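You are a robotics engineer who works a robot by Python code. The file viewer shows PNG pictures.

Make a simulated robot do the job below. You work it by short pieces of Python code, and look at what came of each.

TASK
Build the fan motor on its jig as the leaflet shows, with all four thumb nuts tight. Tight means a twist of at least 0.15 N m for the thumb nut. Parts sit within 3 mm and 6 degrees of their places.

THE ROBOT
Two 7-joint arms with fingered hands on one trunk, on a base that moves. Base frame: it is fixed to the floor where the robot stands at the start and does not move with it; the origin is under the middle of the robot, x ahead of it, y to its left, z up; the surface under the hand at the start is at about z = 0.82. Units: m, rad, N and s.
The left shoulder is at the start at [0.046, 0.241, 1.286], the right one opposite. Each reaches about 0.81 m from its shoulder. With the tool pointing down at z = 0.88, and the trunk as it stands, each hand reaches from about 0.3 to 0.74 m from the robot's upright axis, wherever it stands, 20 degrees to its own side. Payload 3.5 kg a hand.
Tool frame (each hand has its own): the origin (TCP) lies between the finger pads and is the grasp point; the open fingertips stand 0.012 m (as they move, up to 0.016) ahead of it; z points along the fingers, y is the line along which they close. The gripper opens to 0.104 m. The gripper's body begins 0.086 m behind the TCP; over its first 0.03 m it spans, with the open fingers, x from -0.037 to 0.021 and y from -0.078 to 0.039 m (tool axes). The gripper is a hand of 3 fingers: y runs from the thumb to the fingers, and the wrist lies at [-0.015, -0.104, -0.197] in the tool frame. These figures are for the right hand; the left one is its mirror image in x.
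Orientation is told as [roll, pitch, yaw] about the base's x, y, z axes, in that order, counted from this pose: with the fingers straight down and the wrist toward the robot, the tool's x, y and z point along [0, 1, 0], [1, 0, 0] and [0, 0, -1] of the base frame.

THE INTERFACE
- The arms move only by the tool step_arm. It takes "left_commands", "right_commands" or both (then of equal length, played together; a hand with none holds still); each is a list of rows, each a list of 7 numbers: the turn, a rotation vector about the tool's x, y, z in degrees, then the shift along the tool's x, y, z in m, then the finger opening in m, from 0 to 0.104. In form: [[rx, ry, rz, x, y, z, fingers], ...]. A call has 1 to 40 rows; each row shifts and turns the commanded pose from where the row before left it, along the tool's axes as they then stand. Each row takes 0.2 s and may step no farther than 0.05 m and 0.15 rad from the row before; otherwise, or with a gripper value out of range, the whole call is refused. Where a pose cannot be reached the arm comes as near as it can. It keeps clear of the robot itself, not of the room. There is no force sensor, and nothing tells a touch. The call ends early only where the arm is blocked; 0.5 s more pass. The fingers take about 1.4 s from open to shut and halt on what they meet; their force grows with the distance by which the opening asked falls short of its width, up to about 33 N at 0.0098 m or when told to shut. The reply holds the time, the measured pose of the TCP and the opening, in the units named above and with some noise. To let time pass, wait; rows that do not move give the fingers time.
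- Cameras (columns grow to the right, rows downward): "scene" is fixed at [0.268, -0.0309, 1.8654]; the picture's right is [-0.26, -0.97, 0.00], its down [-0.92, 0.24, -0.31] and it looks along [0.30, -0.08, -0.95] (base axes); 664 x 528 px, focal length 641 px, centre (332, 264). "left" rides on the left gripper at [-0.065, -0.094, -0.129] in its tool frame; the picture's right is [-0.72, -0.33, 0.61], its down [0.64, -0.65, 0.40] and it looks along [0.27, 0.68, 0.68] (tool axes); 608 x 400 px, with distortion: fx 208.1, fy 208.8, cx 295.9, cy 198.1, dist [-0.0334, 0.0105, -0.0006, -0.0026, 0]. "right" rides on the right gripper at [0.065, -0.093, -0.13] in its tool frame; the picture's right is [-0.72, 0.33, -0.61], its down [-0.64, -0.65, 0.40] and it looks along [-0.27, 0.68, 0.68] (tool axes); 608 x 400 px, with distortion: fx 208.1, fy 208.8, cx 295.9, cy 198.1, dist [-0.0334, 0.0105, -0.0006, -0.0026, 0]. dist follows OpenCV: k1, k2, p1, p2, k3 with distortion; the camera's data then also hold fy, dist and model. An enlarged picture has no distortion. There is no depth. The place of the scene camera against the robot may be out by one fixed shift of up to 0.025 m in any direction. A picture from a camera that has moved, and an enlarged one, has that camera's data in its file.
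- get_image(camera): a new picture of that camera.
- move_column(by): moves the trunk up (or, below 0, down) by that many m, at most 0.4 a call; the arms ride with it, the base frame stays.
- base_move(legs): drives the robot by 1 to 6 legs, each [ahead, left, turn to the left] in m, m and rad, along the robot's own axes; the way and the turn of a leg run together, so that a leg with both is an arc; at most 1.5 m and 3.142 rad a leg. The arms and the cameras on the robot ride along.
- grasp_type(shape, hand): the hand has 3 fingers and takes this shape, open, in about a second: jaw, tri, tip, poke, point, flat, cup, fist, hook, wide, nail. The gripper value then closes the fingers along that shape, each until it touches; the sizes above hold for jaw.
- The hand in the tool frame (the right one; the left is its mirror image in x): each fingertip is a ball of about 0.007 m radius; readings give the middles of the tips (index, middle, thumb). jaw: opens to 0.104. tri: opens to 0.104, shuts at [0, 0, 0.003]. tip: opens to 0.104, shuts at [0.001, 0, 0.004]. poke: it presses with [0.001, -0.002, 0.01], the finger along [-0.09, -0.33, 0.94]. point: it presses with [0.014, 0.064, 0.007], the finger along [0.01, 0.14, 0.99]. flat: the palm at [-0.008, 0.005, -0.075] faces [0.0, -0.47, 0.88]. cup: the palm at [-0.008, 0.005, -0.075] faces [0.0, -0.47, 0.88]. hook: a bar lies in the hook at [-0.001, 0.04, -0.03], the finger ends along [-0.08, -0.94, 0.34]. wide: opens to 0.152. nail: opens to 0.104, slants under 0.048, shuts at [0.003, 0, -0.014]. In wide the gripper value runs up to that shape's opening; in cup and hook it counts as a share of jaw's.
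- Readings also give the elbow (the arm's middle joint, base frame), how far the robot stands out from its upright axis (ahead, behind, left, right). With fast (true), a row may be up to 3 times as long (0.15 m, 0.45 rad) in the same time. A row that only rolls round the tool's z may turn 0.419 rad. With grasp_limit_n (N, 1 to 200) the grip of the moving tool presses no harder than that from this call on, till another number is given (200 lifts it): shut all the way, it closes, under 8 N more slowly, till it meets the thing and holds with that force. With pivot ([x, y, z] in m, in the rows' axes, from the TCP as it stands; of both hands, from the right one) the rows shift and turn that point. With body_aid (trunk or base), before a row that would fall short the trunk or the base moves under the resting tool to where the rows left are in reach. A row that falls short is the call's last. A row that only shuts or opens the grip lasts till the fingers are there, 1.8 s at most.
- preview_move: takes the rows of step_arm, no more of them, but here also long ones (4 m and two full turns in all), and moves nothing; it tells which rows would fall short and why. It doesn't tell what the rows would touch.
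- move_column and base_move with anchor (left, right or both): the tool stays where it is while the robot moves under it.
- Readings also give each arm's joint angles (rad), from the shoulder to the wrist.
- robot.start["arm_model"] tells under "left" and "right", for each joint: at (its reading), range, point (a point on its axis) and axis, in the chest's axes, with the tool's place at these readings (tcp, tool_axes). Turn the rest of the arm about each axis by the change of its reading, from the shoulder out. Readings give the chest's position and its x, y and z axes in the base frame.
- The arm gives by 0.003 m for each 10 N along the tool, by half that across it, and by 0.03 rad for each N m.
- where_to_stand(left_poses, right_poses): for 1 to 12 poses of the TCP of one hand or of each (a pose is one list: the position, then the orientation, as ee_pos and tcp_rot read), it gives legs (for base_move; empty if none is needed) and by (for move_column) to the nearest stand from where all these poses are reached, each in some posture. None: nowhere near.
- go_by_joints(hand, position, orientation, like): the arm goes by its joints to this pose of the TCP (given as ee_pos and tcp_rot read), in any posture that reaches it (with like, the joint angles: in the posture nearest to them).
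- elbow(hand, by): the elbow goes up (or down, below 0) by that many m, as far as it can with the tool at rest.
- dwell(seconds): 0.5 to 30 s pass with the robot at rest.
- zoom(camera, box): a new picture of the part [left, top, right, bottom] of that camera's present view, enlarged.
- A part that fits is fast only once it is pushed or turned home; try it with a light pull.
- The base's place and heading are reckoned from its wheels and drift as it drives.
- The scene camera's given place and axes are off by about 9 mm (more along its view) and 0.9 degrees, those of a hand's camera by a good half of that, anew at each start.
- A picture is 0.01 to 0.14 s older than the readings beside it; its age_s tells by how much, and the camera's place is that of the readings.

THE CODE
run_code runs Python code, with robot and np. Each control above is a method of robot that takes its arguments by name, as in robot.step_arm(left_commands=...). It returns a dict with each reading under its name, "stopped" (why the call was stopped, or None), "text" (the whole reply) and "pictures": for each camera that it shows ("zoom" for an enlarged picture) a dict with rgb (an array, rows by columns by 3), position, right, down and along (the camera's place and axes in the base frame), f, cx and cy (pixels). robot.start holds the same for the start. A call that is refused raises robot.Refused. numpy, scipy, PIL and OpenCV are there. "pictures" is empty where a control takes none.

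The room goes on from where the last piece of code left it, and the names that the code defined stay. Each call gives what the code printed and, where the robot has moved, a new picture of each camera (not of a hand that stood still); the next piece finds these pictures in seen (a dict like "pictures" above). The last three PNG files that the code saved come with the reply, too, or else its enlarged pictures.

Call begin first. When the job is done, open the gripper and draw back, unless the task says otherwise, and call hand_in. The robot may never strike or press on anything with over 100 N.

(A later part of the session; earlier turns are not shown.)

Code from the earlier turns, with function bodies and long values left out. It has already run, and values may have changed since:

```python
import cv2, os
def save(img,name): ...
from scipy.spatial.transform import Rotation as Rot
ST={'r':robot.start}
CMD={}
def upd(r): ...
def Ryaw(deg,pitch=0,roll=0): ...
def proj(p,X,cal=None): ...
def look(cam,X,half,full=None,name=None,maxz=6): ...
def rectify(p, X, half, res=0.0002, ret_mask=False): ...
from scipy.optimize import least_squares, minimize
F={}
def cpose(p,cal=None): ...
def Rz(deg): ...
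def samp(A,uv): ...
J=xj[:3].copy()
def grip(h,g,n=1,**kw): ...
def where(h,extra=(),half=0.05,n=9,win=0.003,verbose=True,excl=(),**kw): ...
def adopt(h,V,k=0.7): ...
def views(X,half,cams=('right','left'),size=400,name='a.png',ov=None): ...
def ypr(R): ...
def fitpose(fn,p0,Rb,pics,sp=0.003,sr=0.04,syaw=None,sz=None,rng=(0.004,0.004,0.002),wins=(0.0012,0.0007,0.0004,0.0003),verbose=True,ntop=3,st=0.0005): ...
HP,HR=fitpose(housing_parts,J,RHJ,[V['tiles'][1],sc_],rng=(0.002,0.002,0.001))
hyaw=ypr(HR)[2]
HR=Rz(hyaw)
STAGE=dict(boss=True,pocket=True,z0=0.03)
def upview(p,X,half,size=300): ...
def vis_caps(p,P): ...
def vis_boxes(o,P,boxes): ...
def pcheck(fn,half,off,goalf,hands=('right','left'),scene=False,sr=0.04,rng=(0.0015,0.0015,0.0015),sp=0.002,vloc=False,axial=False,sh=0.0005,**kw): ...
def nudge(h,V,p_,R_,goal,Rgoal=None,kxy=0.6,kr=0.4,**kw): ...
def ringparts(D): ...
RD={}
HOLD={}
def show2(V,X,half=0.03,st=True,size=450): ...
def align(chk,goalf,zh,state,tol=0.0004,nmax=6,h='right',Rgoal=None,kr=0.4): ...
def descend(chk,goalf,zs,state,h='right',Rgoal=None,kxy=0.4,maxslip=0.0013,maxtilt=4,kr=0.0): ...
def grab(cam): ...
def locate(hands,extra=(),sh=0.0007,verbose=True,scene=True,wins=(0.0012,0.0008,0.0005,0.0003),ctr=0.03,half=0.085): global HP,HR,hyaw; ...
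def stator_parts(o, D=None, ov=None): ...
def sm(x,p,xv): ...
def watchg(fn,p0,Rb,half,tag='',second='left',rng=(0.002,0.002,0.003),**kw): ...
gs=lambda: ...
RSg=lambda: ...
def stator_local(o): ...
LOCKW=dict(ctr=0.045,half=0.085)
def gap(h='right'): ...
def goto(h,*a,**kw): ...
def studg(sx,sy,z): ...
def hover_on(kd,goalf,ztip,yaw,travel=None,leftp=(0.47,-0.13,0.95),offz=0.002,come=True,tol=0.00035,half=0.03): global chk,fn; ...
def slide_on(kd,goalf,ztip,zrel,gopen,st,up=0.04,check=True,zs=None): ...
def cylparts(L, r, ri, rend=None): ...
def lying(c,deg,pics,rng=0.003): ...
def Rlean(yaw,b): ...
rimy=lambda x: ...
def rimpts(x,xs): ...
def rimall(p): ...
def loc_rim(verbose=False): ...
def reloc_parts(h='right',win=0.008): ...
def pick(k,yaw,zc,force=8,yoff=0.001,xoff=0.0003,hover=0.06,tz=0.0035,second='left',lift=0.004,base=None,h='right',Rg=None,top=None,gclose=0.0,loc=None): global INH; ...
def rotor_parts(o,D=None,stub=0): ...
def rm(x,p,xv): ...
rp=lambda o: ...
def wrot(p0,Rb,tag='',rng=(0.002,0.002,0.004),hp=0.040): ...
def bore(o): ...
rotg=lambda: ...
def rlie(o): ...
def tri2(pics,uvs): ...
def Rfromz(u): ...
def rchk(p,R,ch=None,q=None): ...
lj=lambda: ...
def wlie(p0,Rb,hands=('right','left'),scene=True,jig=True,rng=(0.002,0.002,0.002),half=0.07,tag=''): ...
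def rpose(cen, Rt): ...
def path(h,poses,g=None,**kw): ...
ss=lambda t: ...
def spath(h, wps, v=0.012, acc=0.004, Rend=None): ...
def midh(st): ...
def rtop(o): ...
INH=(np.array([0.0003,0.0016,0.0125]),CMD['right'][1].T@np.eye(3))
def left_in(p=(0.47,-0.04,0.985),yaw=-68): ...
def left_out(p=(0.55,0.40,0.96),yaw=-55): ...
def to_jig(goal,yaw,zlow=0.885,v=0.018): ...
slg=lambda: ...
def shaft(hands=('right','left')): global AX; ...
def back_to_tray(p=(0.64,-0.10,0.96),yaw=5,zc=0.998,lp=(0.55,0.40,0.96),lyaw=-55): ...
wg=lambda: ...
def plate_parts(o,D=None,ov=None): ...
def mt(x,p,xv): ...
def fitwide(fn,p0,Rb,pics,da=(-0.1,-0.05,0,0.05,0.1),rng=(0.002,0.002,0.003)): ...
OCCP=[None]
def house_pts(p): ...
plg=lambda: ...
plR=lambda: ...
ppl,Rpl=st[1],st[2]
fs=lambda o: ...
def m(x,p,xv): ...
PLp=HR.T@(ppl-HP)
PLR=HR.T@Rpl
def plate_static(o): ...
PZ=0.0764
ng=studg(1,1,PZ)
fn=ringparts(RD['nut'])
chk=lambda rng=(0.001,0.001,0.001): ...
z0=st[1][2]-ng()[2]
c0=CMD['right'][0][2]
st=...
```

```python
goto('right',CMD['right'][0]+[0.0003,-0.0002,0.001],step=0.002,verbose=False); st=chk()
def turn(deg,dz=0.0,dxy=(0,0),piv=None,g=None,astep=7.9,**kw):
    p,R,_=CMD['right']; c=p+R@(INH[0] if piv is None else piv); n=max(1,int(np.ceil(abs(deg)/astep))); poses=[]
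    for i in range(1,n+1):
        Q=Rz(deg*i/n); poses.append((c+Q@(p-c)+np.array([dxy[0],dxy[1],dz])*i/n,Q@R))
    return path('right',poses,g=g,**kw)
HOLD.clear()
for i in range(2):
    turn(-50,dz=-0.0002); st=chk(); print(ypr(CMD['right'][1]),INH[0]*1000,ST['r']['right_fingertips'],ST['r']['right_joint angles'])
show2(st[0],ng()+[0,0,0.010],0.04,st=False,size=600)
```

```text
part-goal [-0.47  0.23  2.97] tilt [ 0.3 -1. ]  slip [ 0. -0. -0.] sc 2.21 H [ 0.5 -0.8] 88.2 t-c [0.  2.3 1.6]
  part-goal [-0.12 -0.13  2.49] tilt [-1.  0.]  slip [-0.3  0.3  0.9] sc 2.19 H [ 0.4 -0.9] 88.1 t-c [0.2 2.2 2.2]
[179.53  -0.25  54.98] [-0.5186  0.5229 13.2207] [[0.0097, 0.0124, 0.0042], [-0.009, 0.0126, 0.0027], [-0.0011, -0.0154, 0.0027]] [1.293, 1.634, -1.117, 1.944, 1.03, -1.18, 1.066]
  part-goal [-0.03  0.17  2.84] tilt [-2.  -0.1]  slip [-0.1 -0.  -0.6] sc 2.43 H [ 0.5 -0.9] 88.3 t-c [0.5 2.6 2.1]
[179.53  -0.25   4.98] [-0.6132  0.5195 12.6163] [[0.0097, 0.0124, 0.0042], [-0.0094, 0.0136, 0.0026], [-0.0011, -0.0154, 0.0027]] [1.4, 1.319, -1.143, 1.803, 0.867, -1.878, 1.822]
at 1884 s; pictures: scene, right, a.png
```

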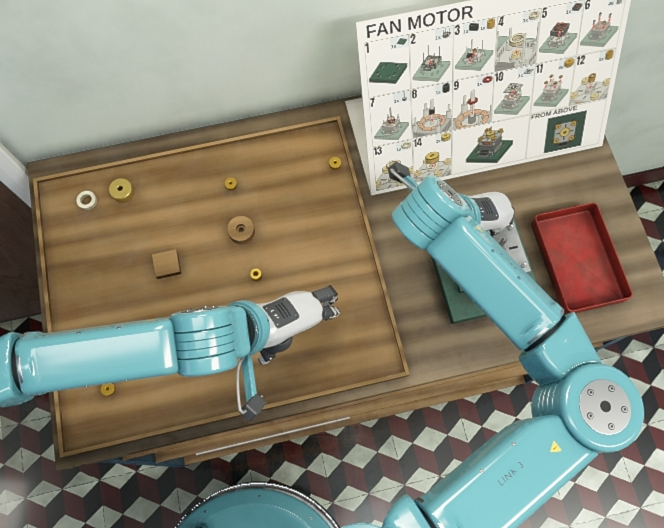

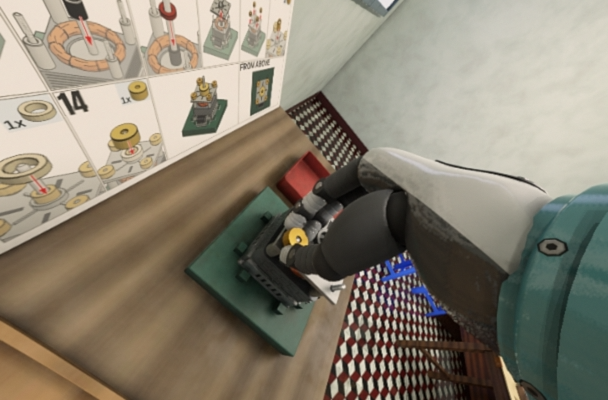

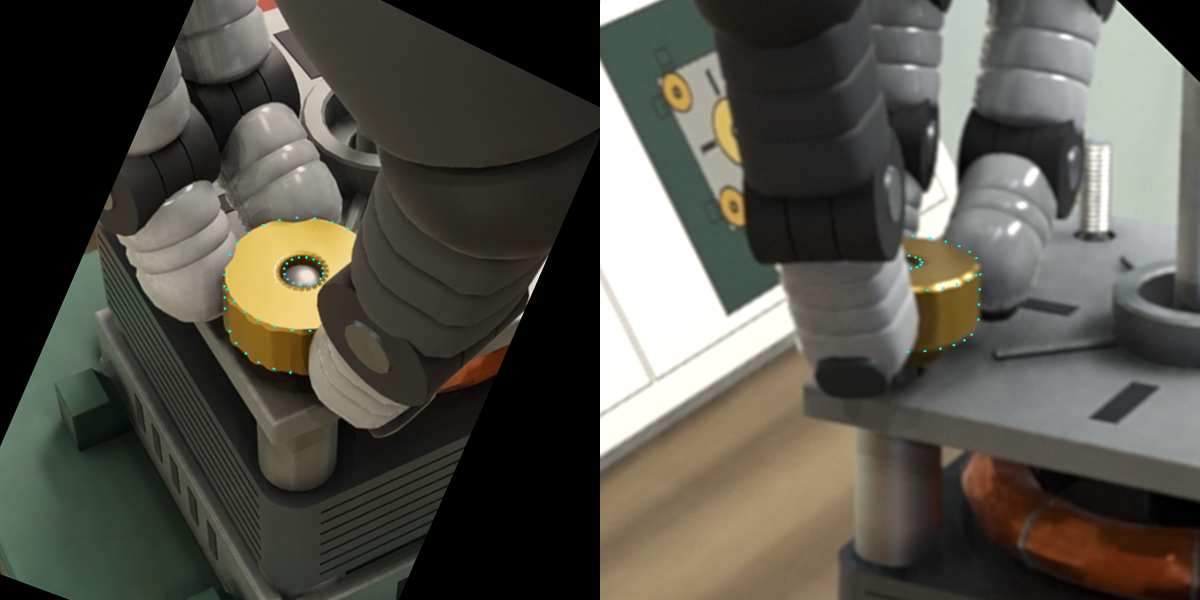

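```python
PIV=np.array([-0.0004,0.0008,0.0125]); NUT=dict(h=0.0028)
def nutfit(scene=False,half=0.025):
    c=ng()+[0,0,NUT['h']+0.008]
    Vs=locate(['right','left'],[(c,half)],verbose=False,sh=0.0003,**LOCKW); pics=[Vs[k]['tiles'][1] for k in ['right','left']+(['scene'] if scene else [])]
    p_,R_=fitpose(fn,ng()+[0,0,NUT['h']],np.eye(3),pics,sp=0.0005,sz=0.002,sr=0.012,syaw=1e-4,rng=(0.0005,0.0005,0.0015),verbose=False)
    NUT['h']=max(-0.0005,p_[2]-ng()[2]); V=Vs['right']; V['pics']=pics; V['Vs']=Vs; return V,p_,R_
def tyaw():
    R=CMD['right'][1]; return np.degrees(np.arctan2(R[1,1],R[0,1]))
def centre(tol=0.0006,nmax=3,zin=0.0123,zmin=0.0134):
    for i in range(nmax):
        V,p_,R_=nutfit(); pt,Rt=V['true']; tgt=ng()+[0,0,max(NUT['h']+zin,zmin)]-Rt@[PIV[0],PIV[1],0]; e=tgt-pt
        a=np.cross(Rt[:,2],[0,0,-1.])
        if np.abs(e).max()<tol or i==nmax-1: break
        goto('right',CMD['right'][0]+0.7*e,Rot.from_rotvec(0.6*a).as_matrix()@CMD['right'][1],step=0.003,verbose=False)
    print('  h %.2f'%(NUT['h']*1000),'xy',((p_-ng())[:2]*1000).round(1),'tilt',np.degrees(R_[:2,2]).round(1),'hand err',(e*1000).round(1),'sc %.2f'%fitpose.s,'H',((HP-J)[:2]*1000).round(1),round(hyaw,1),'t',ST['r']['clock'])
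    return V,p_,R_
def back(y0,gopen=0.023):
    grip('right',gopen,1); 
    if abs(y0-tyaw())>1: turn(y0-tyaw(),piv=PIV)
def stroke(y1,force=12,g=0.007,dz=-0.0002):
    grip('right',g,2,grasp_limit_n=force); turn(y1-tyaw(),dz=dz,piv=PIV)
    print('  end tips',(np.array(ST['r']['right_fingertips'])*1000).round(1).tolist())
for i in range(4):
    back(20); st=centre(); stroke(-85)
back(20); st=centre()
show2(st[0],ng()+[0,0,0.008],0.03,st=False,size=600)
```

```text
h 2.85 xy [-0.4  0.2] tilt [ 0.1 -0.1] hand err [0.4 0.8 0.1] sc 2.27 H [ 0.6 -0.8] 88.1 t 1891.1
  end tips [[9.5, 13.7, 3.8], [-8.9, 13.0, 5.1], [0.2, -14.2, 2.7]]
  h 2.55 xy [-0.4  0.2] tilt [ 0.  -0.2] hand err [-0.2  0.2 -0.1] sc 2.27 H [ 0.6 -0.8] 88.1 t 1902.5
  end tips [[9.4, 11.7, 4.7], [-9.0, 13.3, 3.3], [-1.1, -14.7, 3.1]]
  h 2.37 xy [-0.3  0.2] tilt [-0.1 -0.2] hand err [-0.5 -0.1  0.1] sc 2.21 H [ 0.8 -0.6] 87.9 t 1914.0
  end tips [[9.2, 12.8, 3.1], [-9.1, 14.2, 3.7], [-1.2, -15.3, 3.2]]
  h 1.89 xy [-0.2 -0.1] tilt [ 0.2 -0.1] hand err [-0.1 -0.   0.1] sc 2.14 H [ 0.8 -0.6] 87.9 t 1924.7
  end tips [[9.2, 12.2, 2.9], [-8.0, 13.5, 2.9], [-1.1, -14.6, 1.7]]
  h 1.76 xy [-0.3  0.1] tilt [ 0.2 -0.1] hand err [ 0.  -0.2  0.2] sc 2.19 H [ 0.8 -0.6] 87.9 t 1936.0
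at 1936 s; pictures: scene, right, a.png
```

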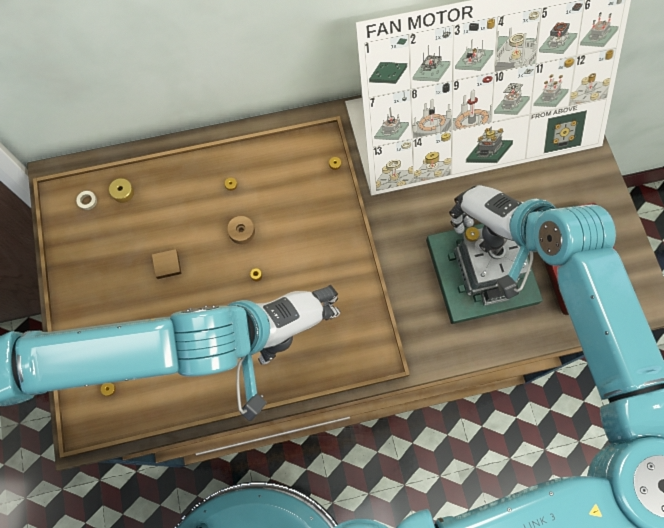

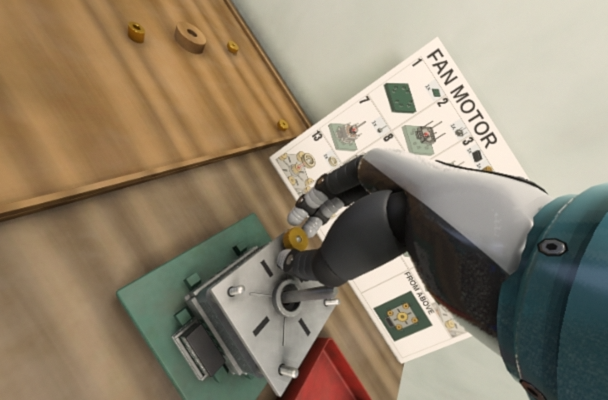

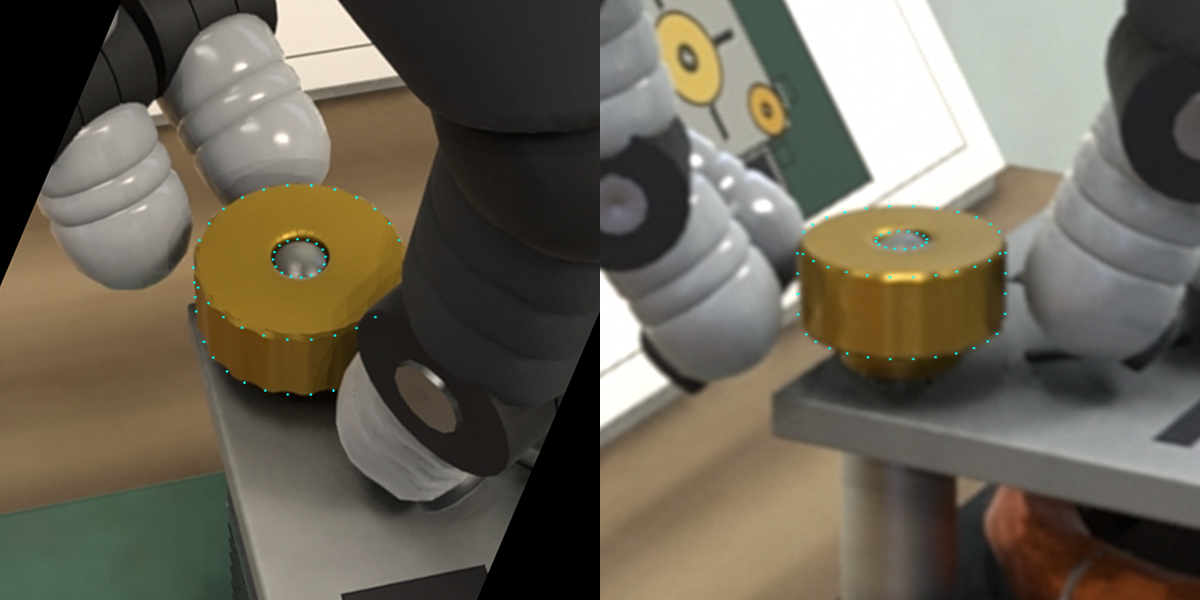

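```python
def lobes(V,p_,N=None,draw=False,cams=(0,)):
    # radius of the knurl's top outline against angle, from the right camera
    out=[]
    for ci in cams:
        t=V['pics'][ci]; o=cpose(t)[0]; th=np.radians(np.arange(0,360,2.)); rr=np.arange(0.0088,0.0116,0.00005); d=np.c_[np.cos(th),np.sin(th),0*th]
        a=np.arctan2(*(o-p_)[[1,0]]); near=np.cos(th-a)>0; z=np.where(near,0.0042,0.0124)
        P=p_+d[:,None,:]*rr[None,:,None]+z[:,None,None]*np.array([0,0,1.])
        uv=proj(t,P.reshape(-1,3)).reshape(len(th),len(rr),2); im=cv2.GaussianBlur(t['rgb'].astype(np.float32),(0,0),0.8)
        C=np.stack([samp(im[...,k],uv) for k in range(3)],-1); y=(C[...,0]-C[...,2])/(C[...,0]+C[...,2]+20)
        g=-np.gradient(y,axis=1); j=g.argmax(1); r=rr[j]; ok=(g.max(1)>0.008)&vis_caps(t,P[:,30])&(np.abs(np.cos(th-a))>0.3)&(j>2)&(j<len(rr)-3)
        out.append((th[ok],r[ok]))
    return out
th,r=lobes(st[0],st[1])[0]; print(len(th))
for N in range(8,22):
    A=np.c_[np.ones_like(th),np.cos(th),np.sin(th),np.cos(2*th),np.sin(2*th),np.cos(N*th),np.sin(N*th)]; c=np.linalg.lstsq(A,r,rcond=None)[0]; print(N,'%.3f'%(np.hypot(*c[5:])*1000),end='; ')
t=st[0]['pics'][0]; im=rectify(t,st[1]+[0,0,0.0127],0.014,0.00005); t2=look('scene',F['nut4'],0.02); im2=rectify(t2,F['nut4'],0.014,0.00005)
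save(np.hstack([im,im2]),'a.png')
```

```text
121
8 0.048; 9 0.040; 10 0.026; 11 0.021; 12 0.039; 13 0.027; 14 0.048; 15 0.017; 16 0.065; 17 0.041; 18 0.075; 19 0.041; 20 0.060; 21 0.056;
at 1936 s; pictures: a.png
```

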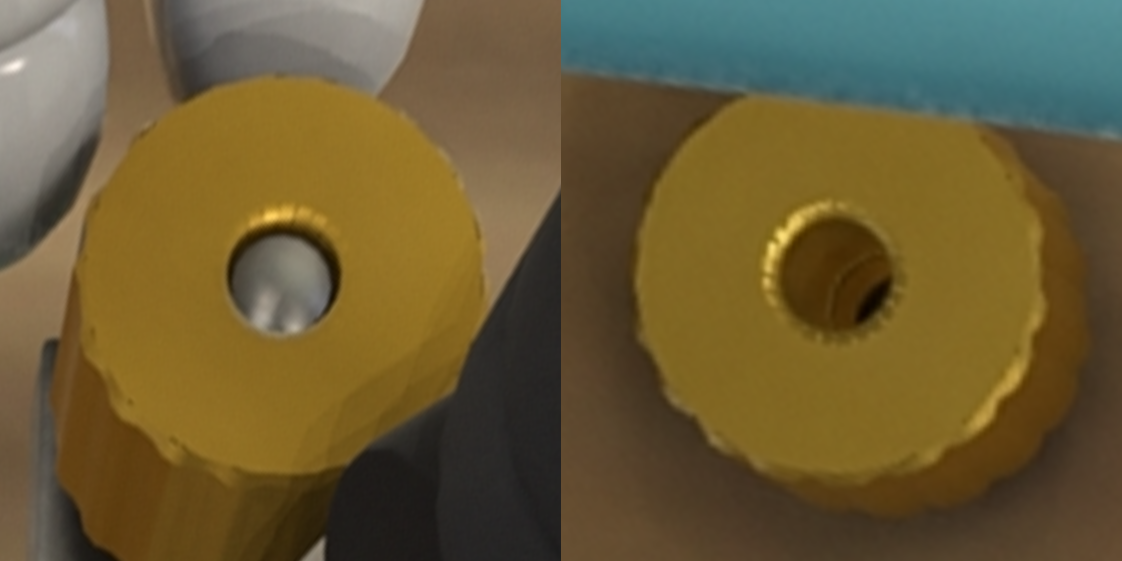

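```python
for i in range(5):
    stroke(-85); back(20); st=centre()
show2(st[0],ng()+[0,0,0.008],0.03,st=False,size=600)
```

```text
end tips [[9.4, 11.6, 3.6], [-8.7, 14.2, 3.2], [-1.3, -15.6, 2.3]]
  h 1.66 xy [-0.4  0.1] tilt [ 0.1 -0. ] hand err [ 0.8 -0.5  0.1] sc 2.25 H [ 0.8 -0.6] 87.9 t 1947.3
  end tips [[8.9, 12.8, 4.5], [-8.8, 13.9, 3.6], [-0.3, -15.2, 2.5]]
  h 1.36 xy [-0.2  0.2] tilt [ 0.1 -0.2] hand err [ 0.4  0.4 -0.3] sc 2.27 H [ 0.  -0.7] 88.3 t 1958.6
  end tips [[9.3, 12.1, 3.9], [-10.5, 12.8, 3.8], [-0.3, -14.6, 2.9]]
  h 1.10 xy [-0.2  0. ] tilt [ 0.5 -0.2] hand err [0.2 0.8 0.5] sc 2.23 H [ 0.4 -0.6] 87.9 t 1969.9
  end tips [[8.9, 13.2, 4.5], [-8.3, 12.9, 3.6], [-1.0, -14.2, 2.2]]
  h 0.99 xy [-0.3  0.2] tilt [ 0.2 -0. ] hand err [-0.3 -0.1  0.8] sc 2.09 H [ 0.4 -0.6] 87.9 t 1980.7
  end tips [[8.4, 12.3, 4.2], [-7.3, 14.1, 3.5], [0.4, -14.7, 2.2]]
  h 0.74 xy [-0.3 -0. ] tilt [ 0.  -0.1] hand err [-0.3  0.2 -0.1] sc 2.14 H [ 0.7 -0.4] 87.7 t 1991.6
at 1992 s; pictures: scene, a.png
```

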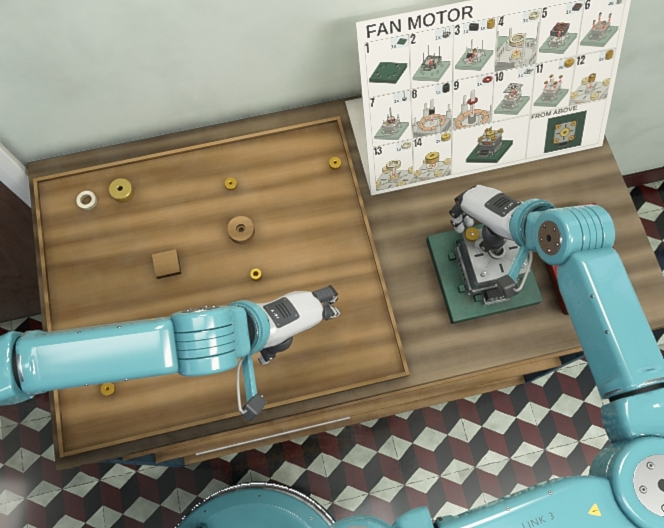

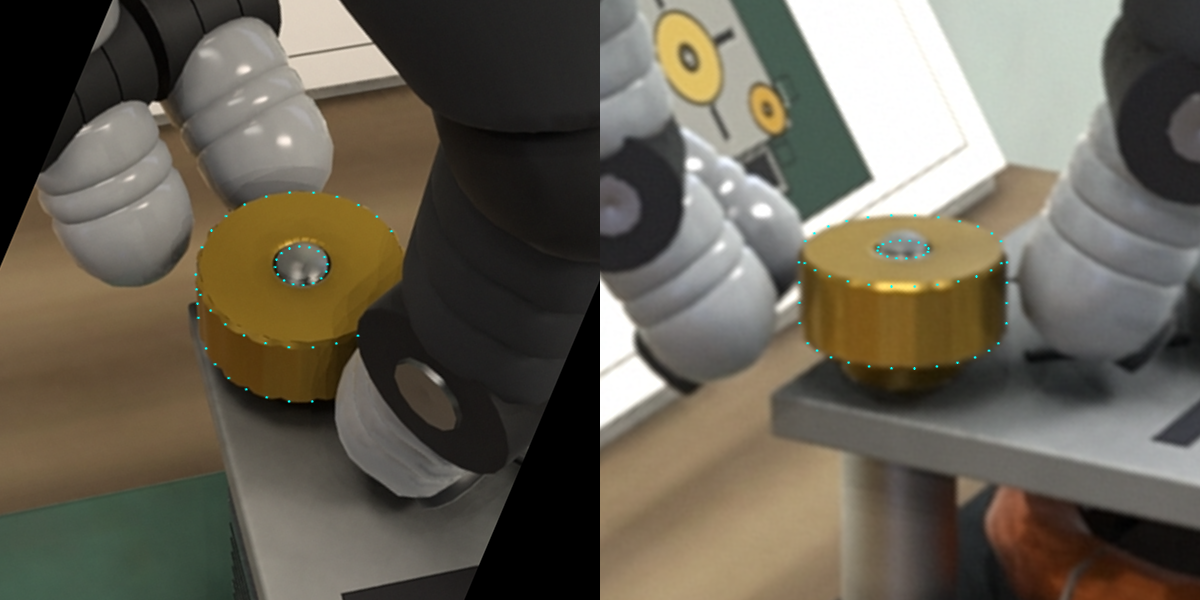

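```python
DIST=np.array([-0.0334,0.0105,-0.0006,-0.0026,0]); KK=np.array([[208.1,0,295.9],[0,208.8,198.1],[0,0,1]])
def scene_depth(o,d):
    # rough depth of the room along rays d from o; nan where unsure
    out=np.full(len(d),np.nan)
    for i,v in enumerate(d):
        c=[]
        if v[2]<-0.02:
            t=(0.822-o[2])/v[2]; X=o+t*v
            if 0.38<X[0]<0.90 and -0.60<X[1]<0.36: c.append(t)
            c.append(-o[2]/v[2])
        n=np.array([0.857,0,-0.514]); 
        if v@n>0.05:
            t=((np.array([0.71,0,0.83])-o)@n)/(v@n); X=o+t*v
            if -0.60<X[1]<-0.21 and 0.83<X[2]<1.08: c.append(t)
        if v[0]>0.05: c.append((0.95-o[0])/v[0])
        out[i]=min(c+[3.0])
    return out
def handmask(f):
    m=np.ones((400,608),np.uint8)*255
    cv2.fillPoly(m,[np.array([[255,250],[270,195],[310,160],[370,135],[470,150],[608,170],[608,400],[480,400],[455,330],[410,275],[340,305],[270,295]])],0); return m
def cammotion(A,B,verbose=False):
    gA=cv2.cvtColor(A['rgb'],cv2.COLOR_RGB2GRAY); gB=cv2.cvtColor(B['rgb'],cv2.COLOR_RGB2GRAY)
    gB=np.clip((gB-gB.mean())*gA.std()/gB.std()+gA.mean(),0,255).astype(np.uint8)
    p0=cv2.goodFeaturesToTrack(gA,600,0.01,6,mask=handmask(A)); p1,s,_=cv2.calcOpticalFlowPyrLK(gA,gB,p0,None,winSize=(15,15),maxLevel=1,criteria=(3,50,0.001))
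    k=s.ravel()>0; a=cv2.undistortPoints(p0[k],KK,DIST)[:,0]; b=cv2.undistortPoints(p1[k],KK,DIST)[:,0]
    o,R=cpose(A); da=np.c_[a,np.ones(len(a))]; da/=np.linalg.norm(da,axis=1,keepdims=True); dw=da@R.T; X=o+dw*scene_depth(o,dw)[:,None]
    hit=~vis_boxes(o-HP,X-HP,[([-0.075,-0.075,-0.03],[0.075,0.075,0.02]),([-0.05,-0.05,0],[0.05,0.05,0.13])]); X=X[~hit]; b=b[~hit]; tc=CMD['right'][0]
    def res(x):
        dR=Rot.from_rotvec(x[:3]).as_matrix(); Y=(X-(tc+dR@(o-tc)+x[3:]))@(dR@R); return ((Y[:,:2]/Y[:,2:]-b)*208).ravel()
    x=least_squares(res,np.zeros(6),x_scale=0.001,loss='soft_l1',f_scale=0.1).x
    if verbose: print('   n',len(X),'med px %.3f'%np.median(np.abs(res(x))))
    return x
def windup(gopen=0.023):
    upd(robot.dwell(seconds=0.7)); A=grab('right'); ra=ST['r']
    grip('right',gopen,1); upd(robot.dwell(seconds=0.7)); B=grab('right'); rb=ST['r']; x=cammotion(A,B,True)
    print('  spring back deg',np.degrees(x[:3]).round(3),'mm',(x[3:]*1000).round(2),'=> twist %.3f N m'%(-x[2]/0.03),'dq',(np.array(rb['right_joint angles'])-ra['right_joint angles']).round(3)); return -x[2]/0.03
stroke(-70); windup(); back(20); st=centre()
stroke(-70); windup(); back(20); st=centre()
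stroke(-70); windup(); back(20); st=centre()
show2(st[0],ng()+[0,0,0.008],0.03,st=False,size=600)
```

```text
  end tips [[9.4, 13.1, 4.2], [-9.3, 14.1, 3.4], [0.2, -15.4, 1.6]]
   n 467 med px 0.027
  spring back deg [-0.013 -0.009 -0.03 ] mm [-0.26  0.03  0.78] => twist 0.018 N m dq [ 0.002  0.     0.     0.     0.    -0.001 -0.002]
  h 0.65 xy [-0.4  0.2] tilt [ 0.  -0.2] hand err [0.4 0.4 0.1] sc 2.02 H [ 0.7 -0.4] 87.6 t 2002.8
  end tips [[7.8, 12.1, 3.8], [-7.9, 13.0, 3.8], [0.3, -15.2, 2.9]]
   n 466 med px 0.033
  spring back deg [ 0.044 -0.002  0.272] mm [ 0.65 -0.2   0.07] => twist -0.158 N m dq [ 0.     0.002  0.001 -0.002  0.     0.003 -0.005]
  h 0.43 xy [-0.4  0. ] tilt [ 0.2 -0.2] hand err [-0.6  0.2  0.1] sc 2.15 H [ 0.7 -0.4] 87.7 t 2013.7
  end tips [[8.9, 12.0, 3.4], [-8.9, 12.2, 4.3], [-0.8, -15.9, 3.5]]
   n 483 med px 0.018
  spring back deg [ 0.007  0.021 -0.01 ] mm [ 0.11 -0.11  0.09] => twist 0.006 N m dq [ 0.001 -0.001  0.     0.     0.     0.     0.   ]
  h 0.30 xy [-0.4  0.1] tilt [ 0.2 -0. ] hand err [0.  0.4 0. ] sc 1.97 H [ 0.7 -0.4] 87.6 t 2025.7
at 2026 s; pictures: scene, a.png
```

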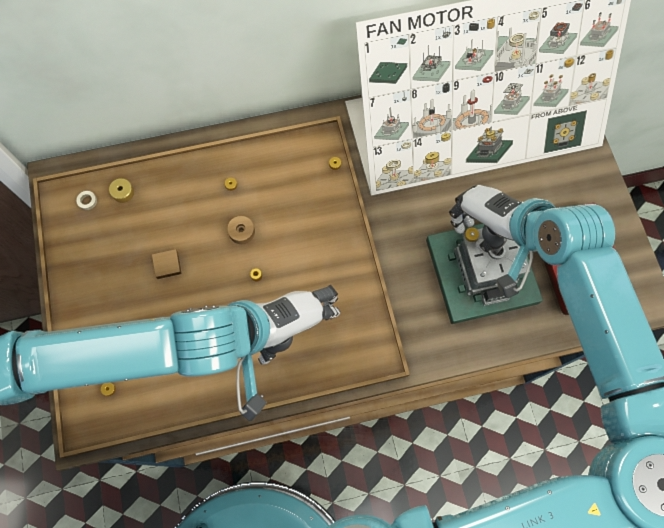

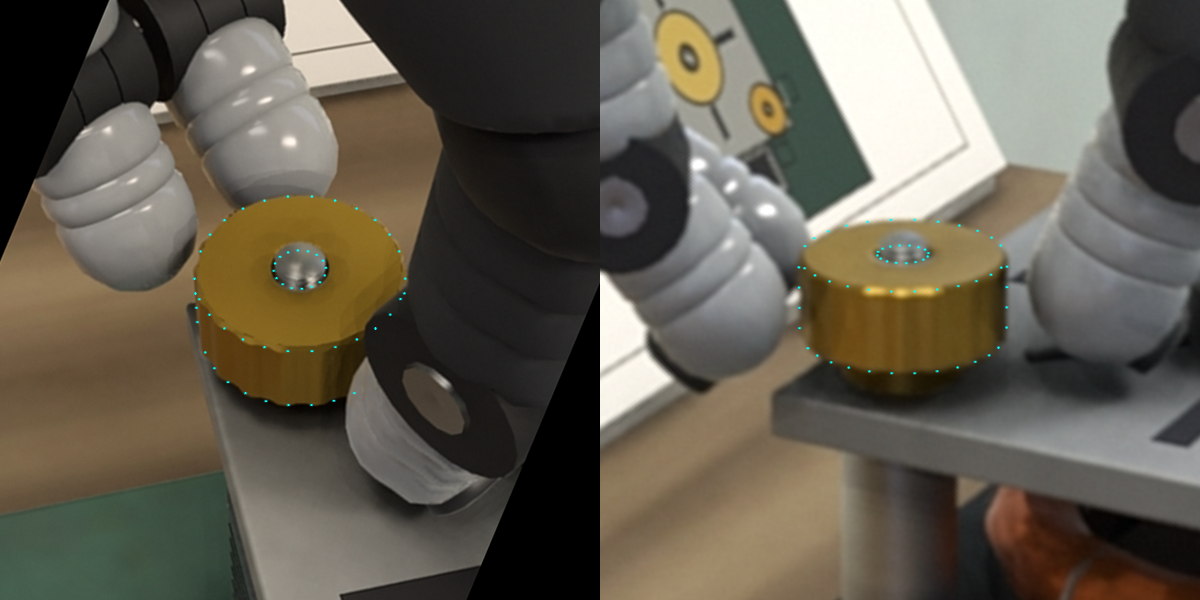

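```python
ims=[]
def leftview(half=0.018):
    c=ng()+[0,0,0.008]; return upview(look('left',c,half*1.3),c,half,360)['rgb']
for i in range(4):
    ims.append(leftview()); stroke(-70); windup(); back(20); st=centre()
ims.append(leftview()); save(np.hstack(ims),'a.png')
```

```text
end tips [[9.0, 13.9, 4.4], [-9.0, 13.3, 4.5], [-1.1, -15.5, 2.7]]
   n 475 med px 0.036
  spring back deg [0.064 0.027 0.308] mm [ 0.87 -0.27  0.  ] => twist -0.179 N m dq [ 0.002  0.     0.    -0.004  0.002  0.004 -0.006]
  h 0.07 xy [-0.4 -0. ] tilt [-0.  0.] hand err [-0.4  0.1 -0.4] sc 2.06 H [ 0.7 -0.4] 87.7 t 2036.1
  end tips [[9.1, 10.3, 3.9], [-9.2, 14.0, 3.4], [-2.8, -15.3, 2.7]]
   n 466 med px 0.039
  spring back deg [ 0.094  0.425 -0.037] mm [ 0.25 -0.34  0.3 ] => twist 0.022 N m dq [ 0.006 -0.006  0.002 -0.007  0.002 -0.008 -0.008]
  h 0.03 xy [-0.4 -0. ] tilt [ 0.1 -0. ] hand err [-0.1  0.2  0.3] sc 2.06 H [ 0.7 -0.2] 87.7 t 2048.2
  end tips [[9.1, 14.3, 4.0], [-9.3, 13.4, 2.9], [-1.2, -14.6, 1.8]]
   n 471 med px 0.027
  spring back deg [-0.006 -0.012 -0.126] mm [0.33 0.05 0.34] => twist 0.073 N m dq [ 0.002 -0.002  0.    -0.002  0.    -0.001  0.   ]
  h -0.01 xy [-0.2 -0.2] tilt [0.  0.2] hand err [ 0.4  0.2 -0.2] sc 2.06 H [0.4 0.1] 87.6 t 2060.7
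  end tips [[9.0, 12.0, 3.8], [-7.6, 14.6, 3.4], [2.5, -13.3, 2.8]]
   n 463 med px 0.037
  spring back deg [0.041 0.145 0.006] mm [-1.18  0.04 -0.19] => twist -0.004 N m dq [ 0.     0.002  0.     0.     0.003 -0.001 -0.002]
  h -0.07 xy [-0.  -0.3] tilt [-0.  0.] hand err [-0.3 -0.5 -0.1] sc 1.99 H [0.2 0.3] 87.6 t 2071.9
at 2072 s; pictures: scene, a.png
```

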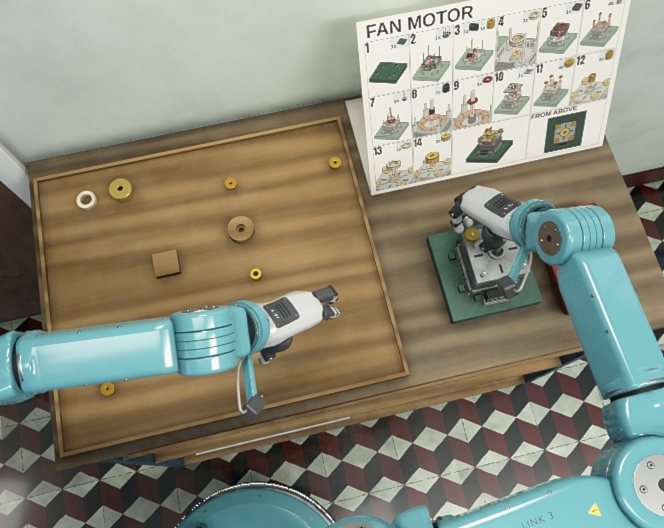

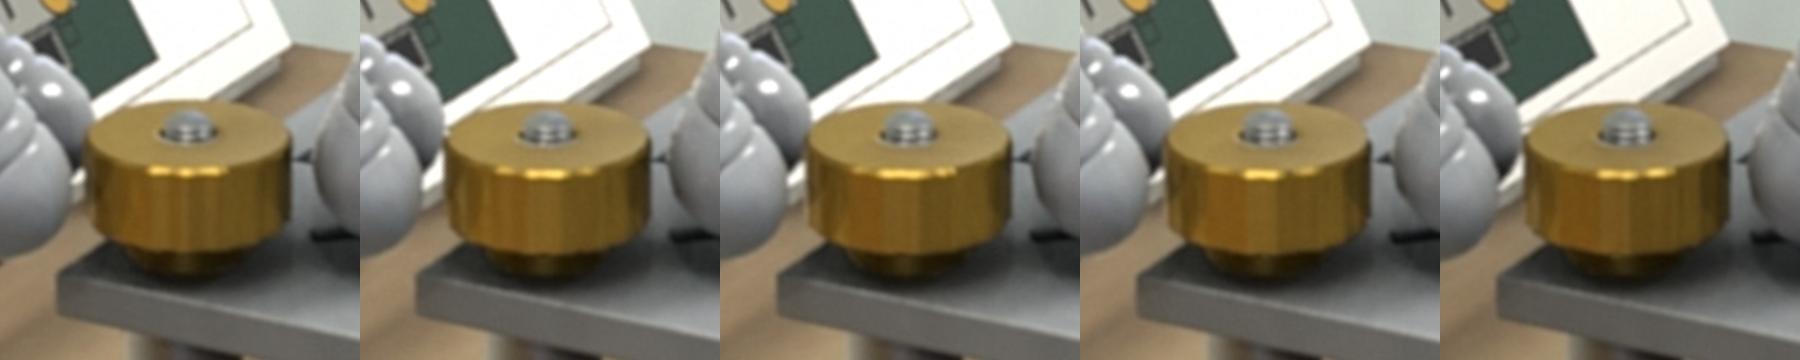

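```python
def windup(gopen=0.023,wait=0.0):
    if wait: upd(robot.dwell(seconds=wait))
    A=grab('right'); ra=ST['r']
    grip('right',gopen,1); upd(robot.dwell(seconds=0.5)); B=grab('right'); rb=ST['r']; x=cammotion(A,B)
    print('  spring back deg',np.degrees(x[:3]).round(3),'mm',(x[3:]*1000).round(2),'=> twist %.3f N m'%(-x[2]/0.03),'dq',(np.array(rb['right_joint angles'])-ra['right_joint angles']).round(3)); return -x[2]/0.03
ims=[leftview()]; ims2=[]
for i in range(4):
    grip('right',0.0,2,grasp_limit_n=33); upd(robot.dwell(seconds=0.5)); print('  closed',(np.array(ST['r']['right_fingertips'])*1000).round(1).tolist())
    turn(-30,piv=PIV,astep=5); print('  end   ',(np.array(ST['r']['right_fingertips'])*1000).round(1).tolist()); ims2.append(leftview(0.025))
    windup(); back(20); st=centre(); ims.append(leftview())
save(np.vstack([np.hstack(ims),np.hstack(ims2+[ims2[0]*0])]),'a.png')
```

```text
closed [[8.7, 11.9, 2.9], [-7.2, 13.4, 4.6], [0.0, -13.8, 3.2]]
  end    [[5.8, 15.8, 5.0], [-9.3, -2.5, -2.1], [-0.5, -11.2, 1.9]]
  spring back deg [ 0.276 -0.061  0.377] mm [2.15 4.22 1.05] => twist -0.220 N m dq [ 0.001 -0.005  0.006  0.001  0.006 -0.006 -0.002]
  h -0.00 xy [-0.1 -0.3] tilt [ 0.1 -0.1] hand err [-0.5 -0.2  0.5] sc 2.00 H [0.7 1. ] 88.4 t 2081.4
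  closed [[10.6, 10.6, 2.0], [-9.2, 13.3, 3.7], [1.7, -13.9, 2.4]]
  end    [[10.7, 10.5, 3.0], [-8.5, 11.6, 3.8], [-2.7, -12.4, 2.2]]
  spring back deg [ 0.033  0.082 -0.178] mm [ 0.69 -0.27  0.97] => twist 0.104 N m dq [ 0.001 -0.003  0.005 -0.002  0.    -0.009  0.   ]
  h 0.04 xy [ 0.  -0.3] tilt [-0.1 -0.2] hand err [ 0.1 -0.4 -0.2] sc 1.99 H [0.6 0.9] 88.3 t 2090.9
  closed [[8.9, 10.8, 2.8], [-10.3, 13.2, 4.3], [1.7, -13.1, 1.8]]
  end    [[8.9, 8.1, 1.7], [-10.3, 15.5, 4.3], [-5.7, -13.4, 0.9]]
  spring back deg [ 0.05   0.254 -0.346] mm [-0.16 -1.42  0.32] => twist 0.201 N m dq [ 0.     0.     0.002 -0.001 -0.001 -0.005  0.   ]
  h -0.09 xy [ 0.  -0.5] tilt [ 0.3 -0.1] hand err [-0.2  0.2  0. ] sc 2.02 H [0.2 0.2] 87.8 t 2099.3
  closed [[7.7, 9.7, 2.7], [-4.7, 13.8, 3.9], [1.1, -14.6, 3.0]]
  end    [[8.5, 8.0, 3.0], [-10.4, 14.9, 4.3], [-4.9, -12.6, 1.6]]
  spring back deg [-0.056 -0.008 -0.249] mm [ 0.47 -2.2   1.15] => twist 0.145 N m dq [ 0.     0.     0.002 -0.004 -0.001 -0.006  0.001]
  h -0.10 xy [ 0.  -0.4] tilt [ 0.2 -0. ] hand err [ 0.4 -0.2 -0.2] sc 2.08 H [0.2 0.2] 87.7 t 2106.6
at 2107 s; pictures: scene, a.png
```

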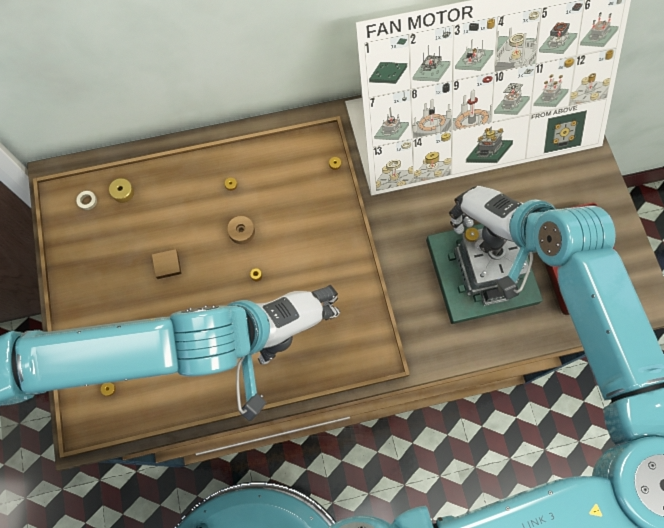

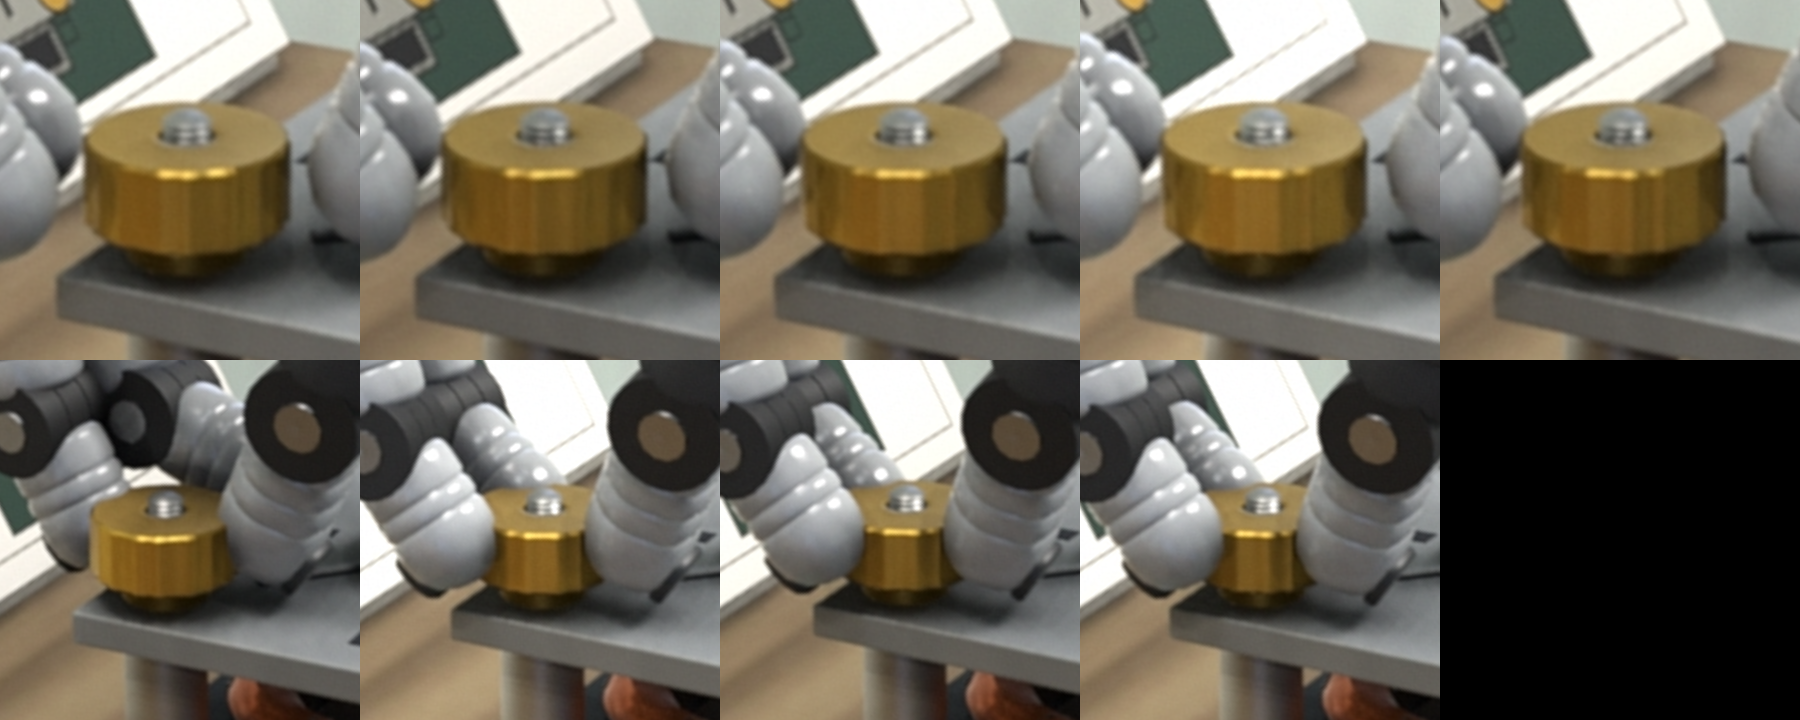

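```python
grip('right',0.026,1)
back_to_tray(p=(0.72,-0.11,0.93),yaw=12,lp=(0.56,0.16,0.94),lyaw=-52)
grip('right',0.030,2)
V=where('right'); adopt('right',V,1.0); V=where('left'); adopt('left',V,1.0)
goto('right',[F['nut3'][0]-0.001,F['nut3'][1],0.885],Ryaw(12),step=0.02,verbose=False)
V=where('right',[F['nut3']]); adopt('right',V,1.0); print(ST['r']['right_joint angles'],ST['r']['right_elbow'])
us=views(F['nut3']+[0,0,0.05],0.09,size=600)
```

```text
loc 3 [ 0.08 -0.   -0.01] [-0.4 -0.   0.9] res [0.02 0.32 0.01]
right true [ 0.73   -0.114   0.9348] true-cmd mm [10.  -4.   4.8] deg [-0.26 -0.06 -0.08]
loc 2 [ 0.02 -0.02  0.01] [ 0.8  0.4 -0.1] res [0.99 0.  ]
left true [0.5589 0.1587 0.9408] true-cmd mm [-1.1 -1.3  0.8] deg [0.1  0.04 0.09]
loc 2 [ 0.04  0.02 -0.02] [-2.5 -0.4 -0.3] res [0.04 0.02]
right true [ 0.7775 -0.1625  0.8835] true-cmd mm [ 0.6  1.1 -1.5] deg [-0.24 -0.07 -0.04]
[1.285, 0.726, -0.77, 1.059, 1.065, -1.129, -0.072] [0.4068, -0.2107, 1.0416]
at 2119 s; pictures: scene, right, left, a.png
```

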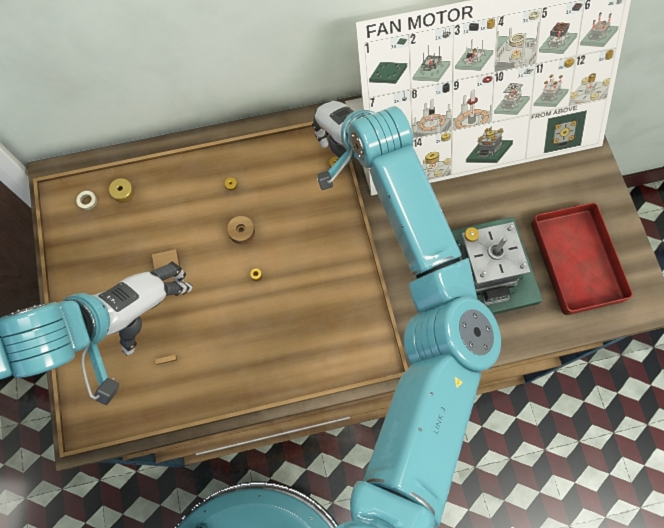

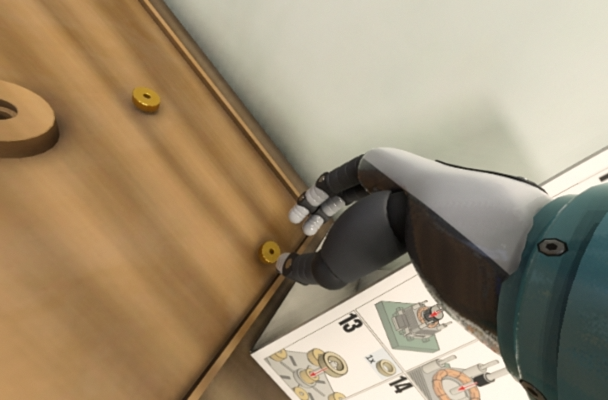

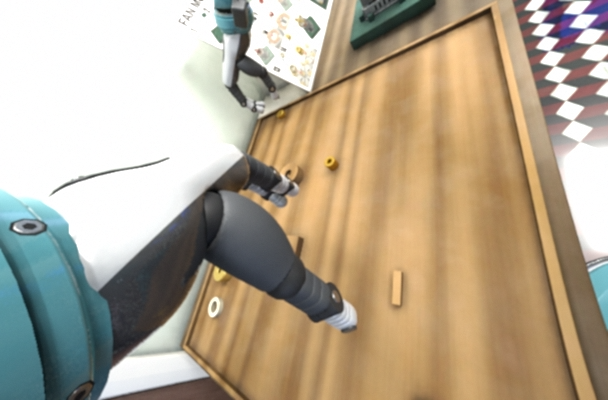

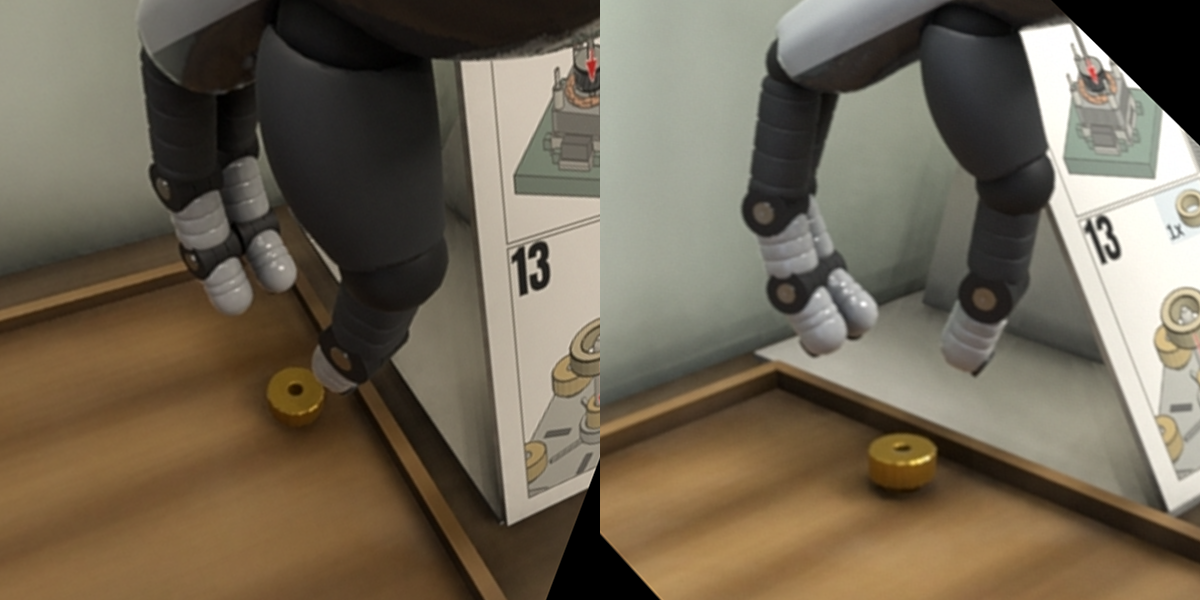

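```python
V,p_,R_=pick('nut3',12,0.0083,force=10,yoff=0.001,xoff=-0.0003,gclose=0.008,lift=0.005,hover=0.03); print(gap())
```

```text
servo err [0.1 0.  1.2] rot 0.63
  servo err [ 0.  -0.   0.6] rot 0.34
  servo err [-0.1  0.5  0.3] rot 0.33
grip 0.0168 [[0.009, 0.0133, 0.0037], [-0.009, 0.0155, 0.0039], [0.0008, -0.0141, 0.0023]]
lifted 0.0167 [[0.009, 0.0133, 0.0037], [-0.009, 0.0155, 0.0039], [-0.0002, -0.0139, 0.002]]
score 2.18 [(40, 45), (34, 51)]
held [-0.   1.2  1.1] tilt [ 1.2 -0.2] in hand [ 0.1  0.  10.2] grip 0.0149
0.0269
at 2129 s; pictures: scene, right, a.png
```

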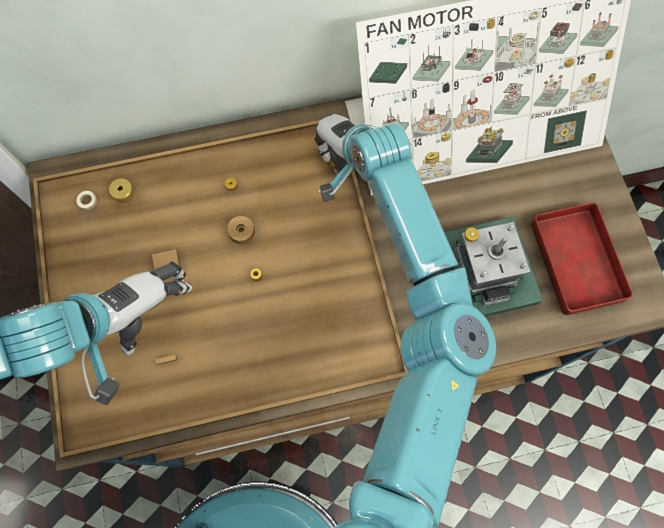

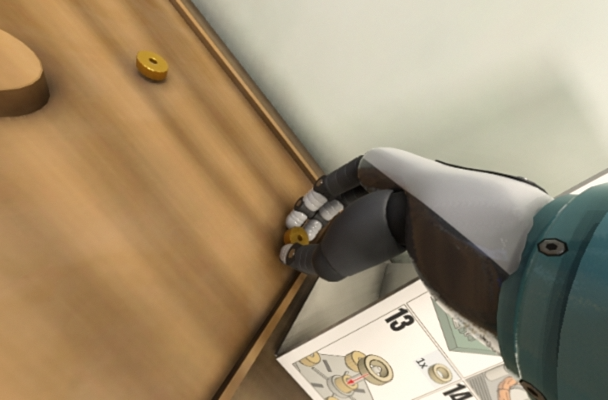

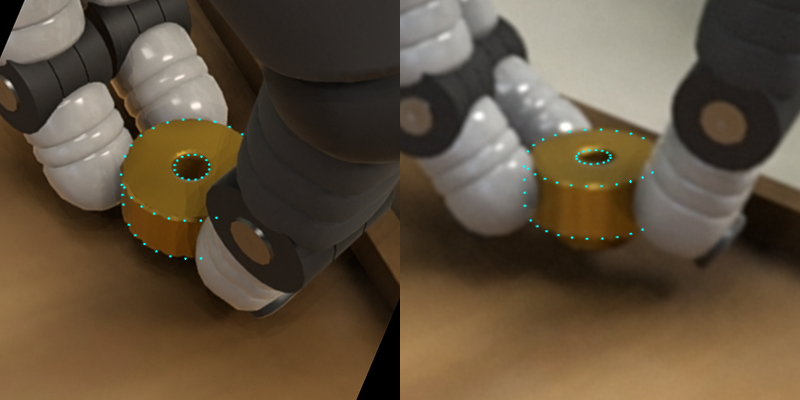

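```python
def nut_on(sx,sy,yaw,leftp=(0.48,-0.03,0.945),high=True):
    global ng,chk,st
    ng=studg(sx,sy,PZ); HOLD['right']=0.0245
    to_jig(ng()+[0,0,0.066 if high else 0.032],yaw,zlow=0.872)
    left_in(p=leftp)
    chk=lambda rng=(0.001,0.001,0.001): pcheck(fn,0.03,[0,0,0.002],ng,axial=True,rng=rng,sr=0.025,sh=0.0003)
    if high:
        V=locate(['right'],verbose=False,sh=0.0003,**LOCKW)['right']; goto('right',CMD['right'][0]-V['err'][0]-[0,0,0.036],step=0.01,verbose=False)
    st=chk((0.002,0.002,0.002))
    nudge('right',*st,ng()+[0,0,0.021],kxy=0.8,kr=0.6,step=0.005); st=chk()
    st=align(chk,ng,0.0172,st,tol=0.0004,nmax=5)
    st,ok=descend(chk,ng,[0.0155,0.014,0.0125,0.011,0.009,0.007,0.005,0.0035],st,maxtilt=6,maxslip=0.0018)
    show2(st[0],ng()+[0,0,0.012],0.03,st=False,size=500); print(ok,INH[0]*1000); return ok
nut_on(-1,-1,3)
```

```text
part-goal [ 0.04  0.31 29.65] tilt [0.1 0.3]  slip [-0.4  1.6  1.5] sc 2.57 H [0.2 0.2] 87.6 t-c [-0.5  1.   0.6]
  part-goal [ 1.86 -0.58 21.01] tilt [0.3 0.5]  slip [-0.1  0.1  0.1] sc 2.57 H [0.1 0.2] 87.5 t-c [1.1 0.6 0.7]
  part-goal [ 1.02 -0.26 17.01] tilt [0.3 0.1]  slip [-0.1  0.  -0.1] sc 2.70 H [0.1 0.2] 87.5 t-c [1.4 0.7 0.4]
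  part-goal [-0.01 -0.16 16.98] tilt [0.4 0.2]  slip [-0.  -0.1 -0.1] sc 2.75 H [0.2 0.3] 87.5 t-c [1.1 0.7 0.1]
  part-goal [-0.06 -0.61 14.94] tilt [0.1 0.1]  slip [-0.6  0.2  0. ] sc 2.65 H [0.2 0.2] 87.6 t-c [ 0.9  0.7 -0.4]
  part-goal [ 0.01 -0.16 13.84] tilt [-0.7  0.4]  slip [-0.  -0.1  0.1] sc 2.71 H [0.1 0.3] 87.4 t-c [ 0.9  1.  -0.5]
  part-goal [-0.03 -0.12 12.65] tilt [ 0.  -0.5]  slip [ 0.2 -0.1  0.1] sc 2.60 H [0.1 0.3] 87.4 t-c [ 1.   0.8 -0.2]
  part-goal [ 0.06 -0.15 11.05] tilt [ 0.  -1.2]  slip [0.  0.1 0.2] sc 2.61 H [0.1 0.3] 87.5 t-c [1.  0.7 0. ]
  part-goal [-0.23  0.23  9.58] tilt [-0.6 -1.1]  slip [ 0.3 -0.1 -0.1] sc 2.65 H [0.3 0.3] 87.7 t-c [1.1 0.6 0.5]
  part-goal [-0.07  0.19  6.89] tilt [-0.5 -1.7]  slip [ 0.3 -0.2 -0.3] sc 2.69 H [0.1 0.4] 87.4 t-c [1.1 0.6 0.2]
  part-goal [-0.22  0.15  4.68] tilt [-0.4 -1.3]  slip [-0.2  0.   0. ] sc 2.59 H [0.3 0.3] 87.7 t-c [ 1.2  0.6 -0.1]
  part-goal [-0.16  0.02  3.22] tilt [-0.3 -0.3]  slip [-0.2 -0.1  0. ] sc 2.50 H [0.4 0.3] 87.8 t-c [ 1.5  0.5 -0.4]
True [-0.6012  1.373  11.831 ]
at 2153 s; pictures: scene, right, left, a.png
```

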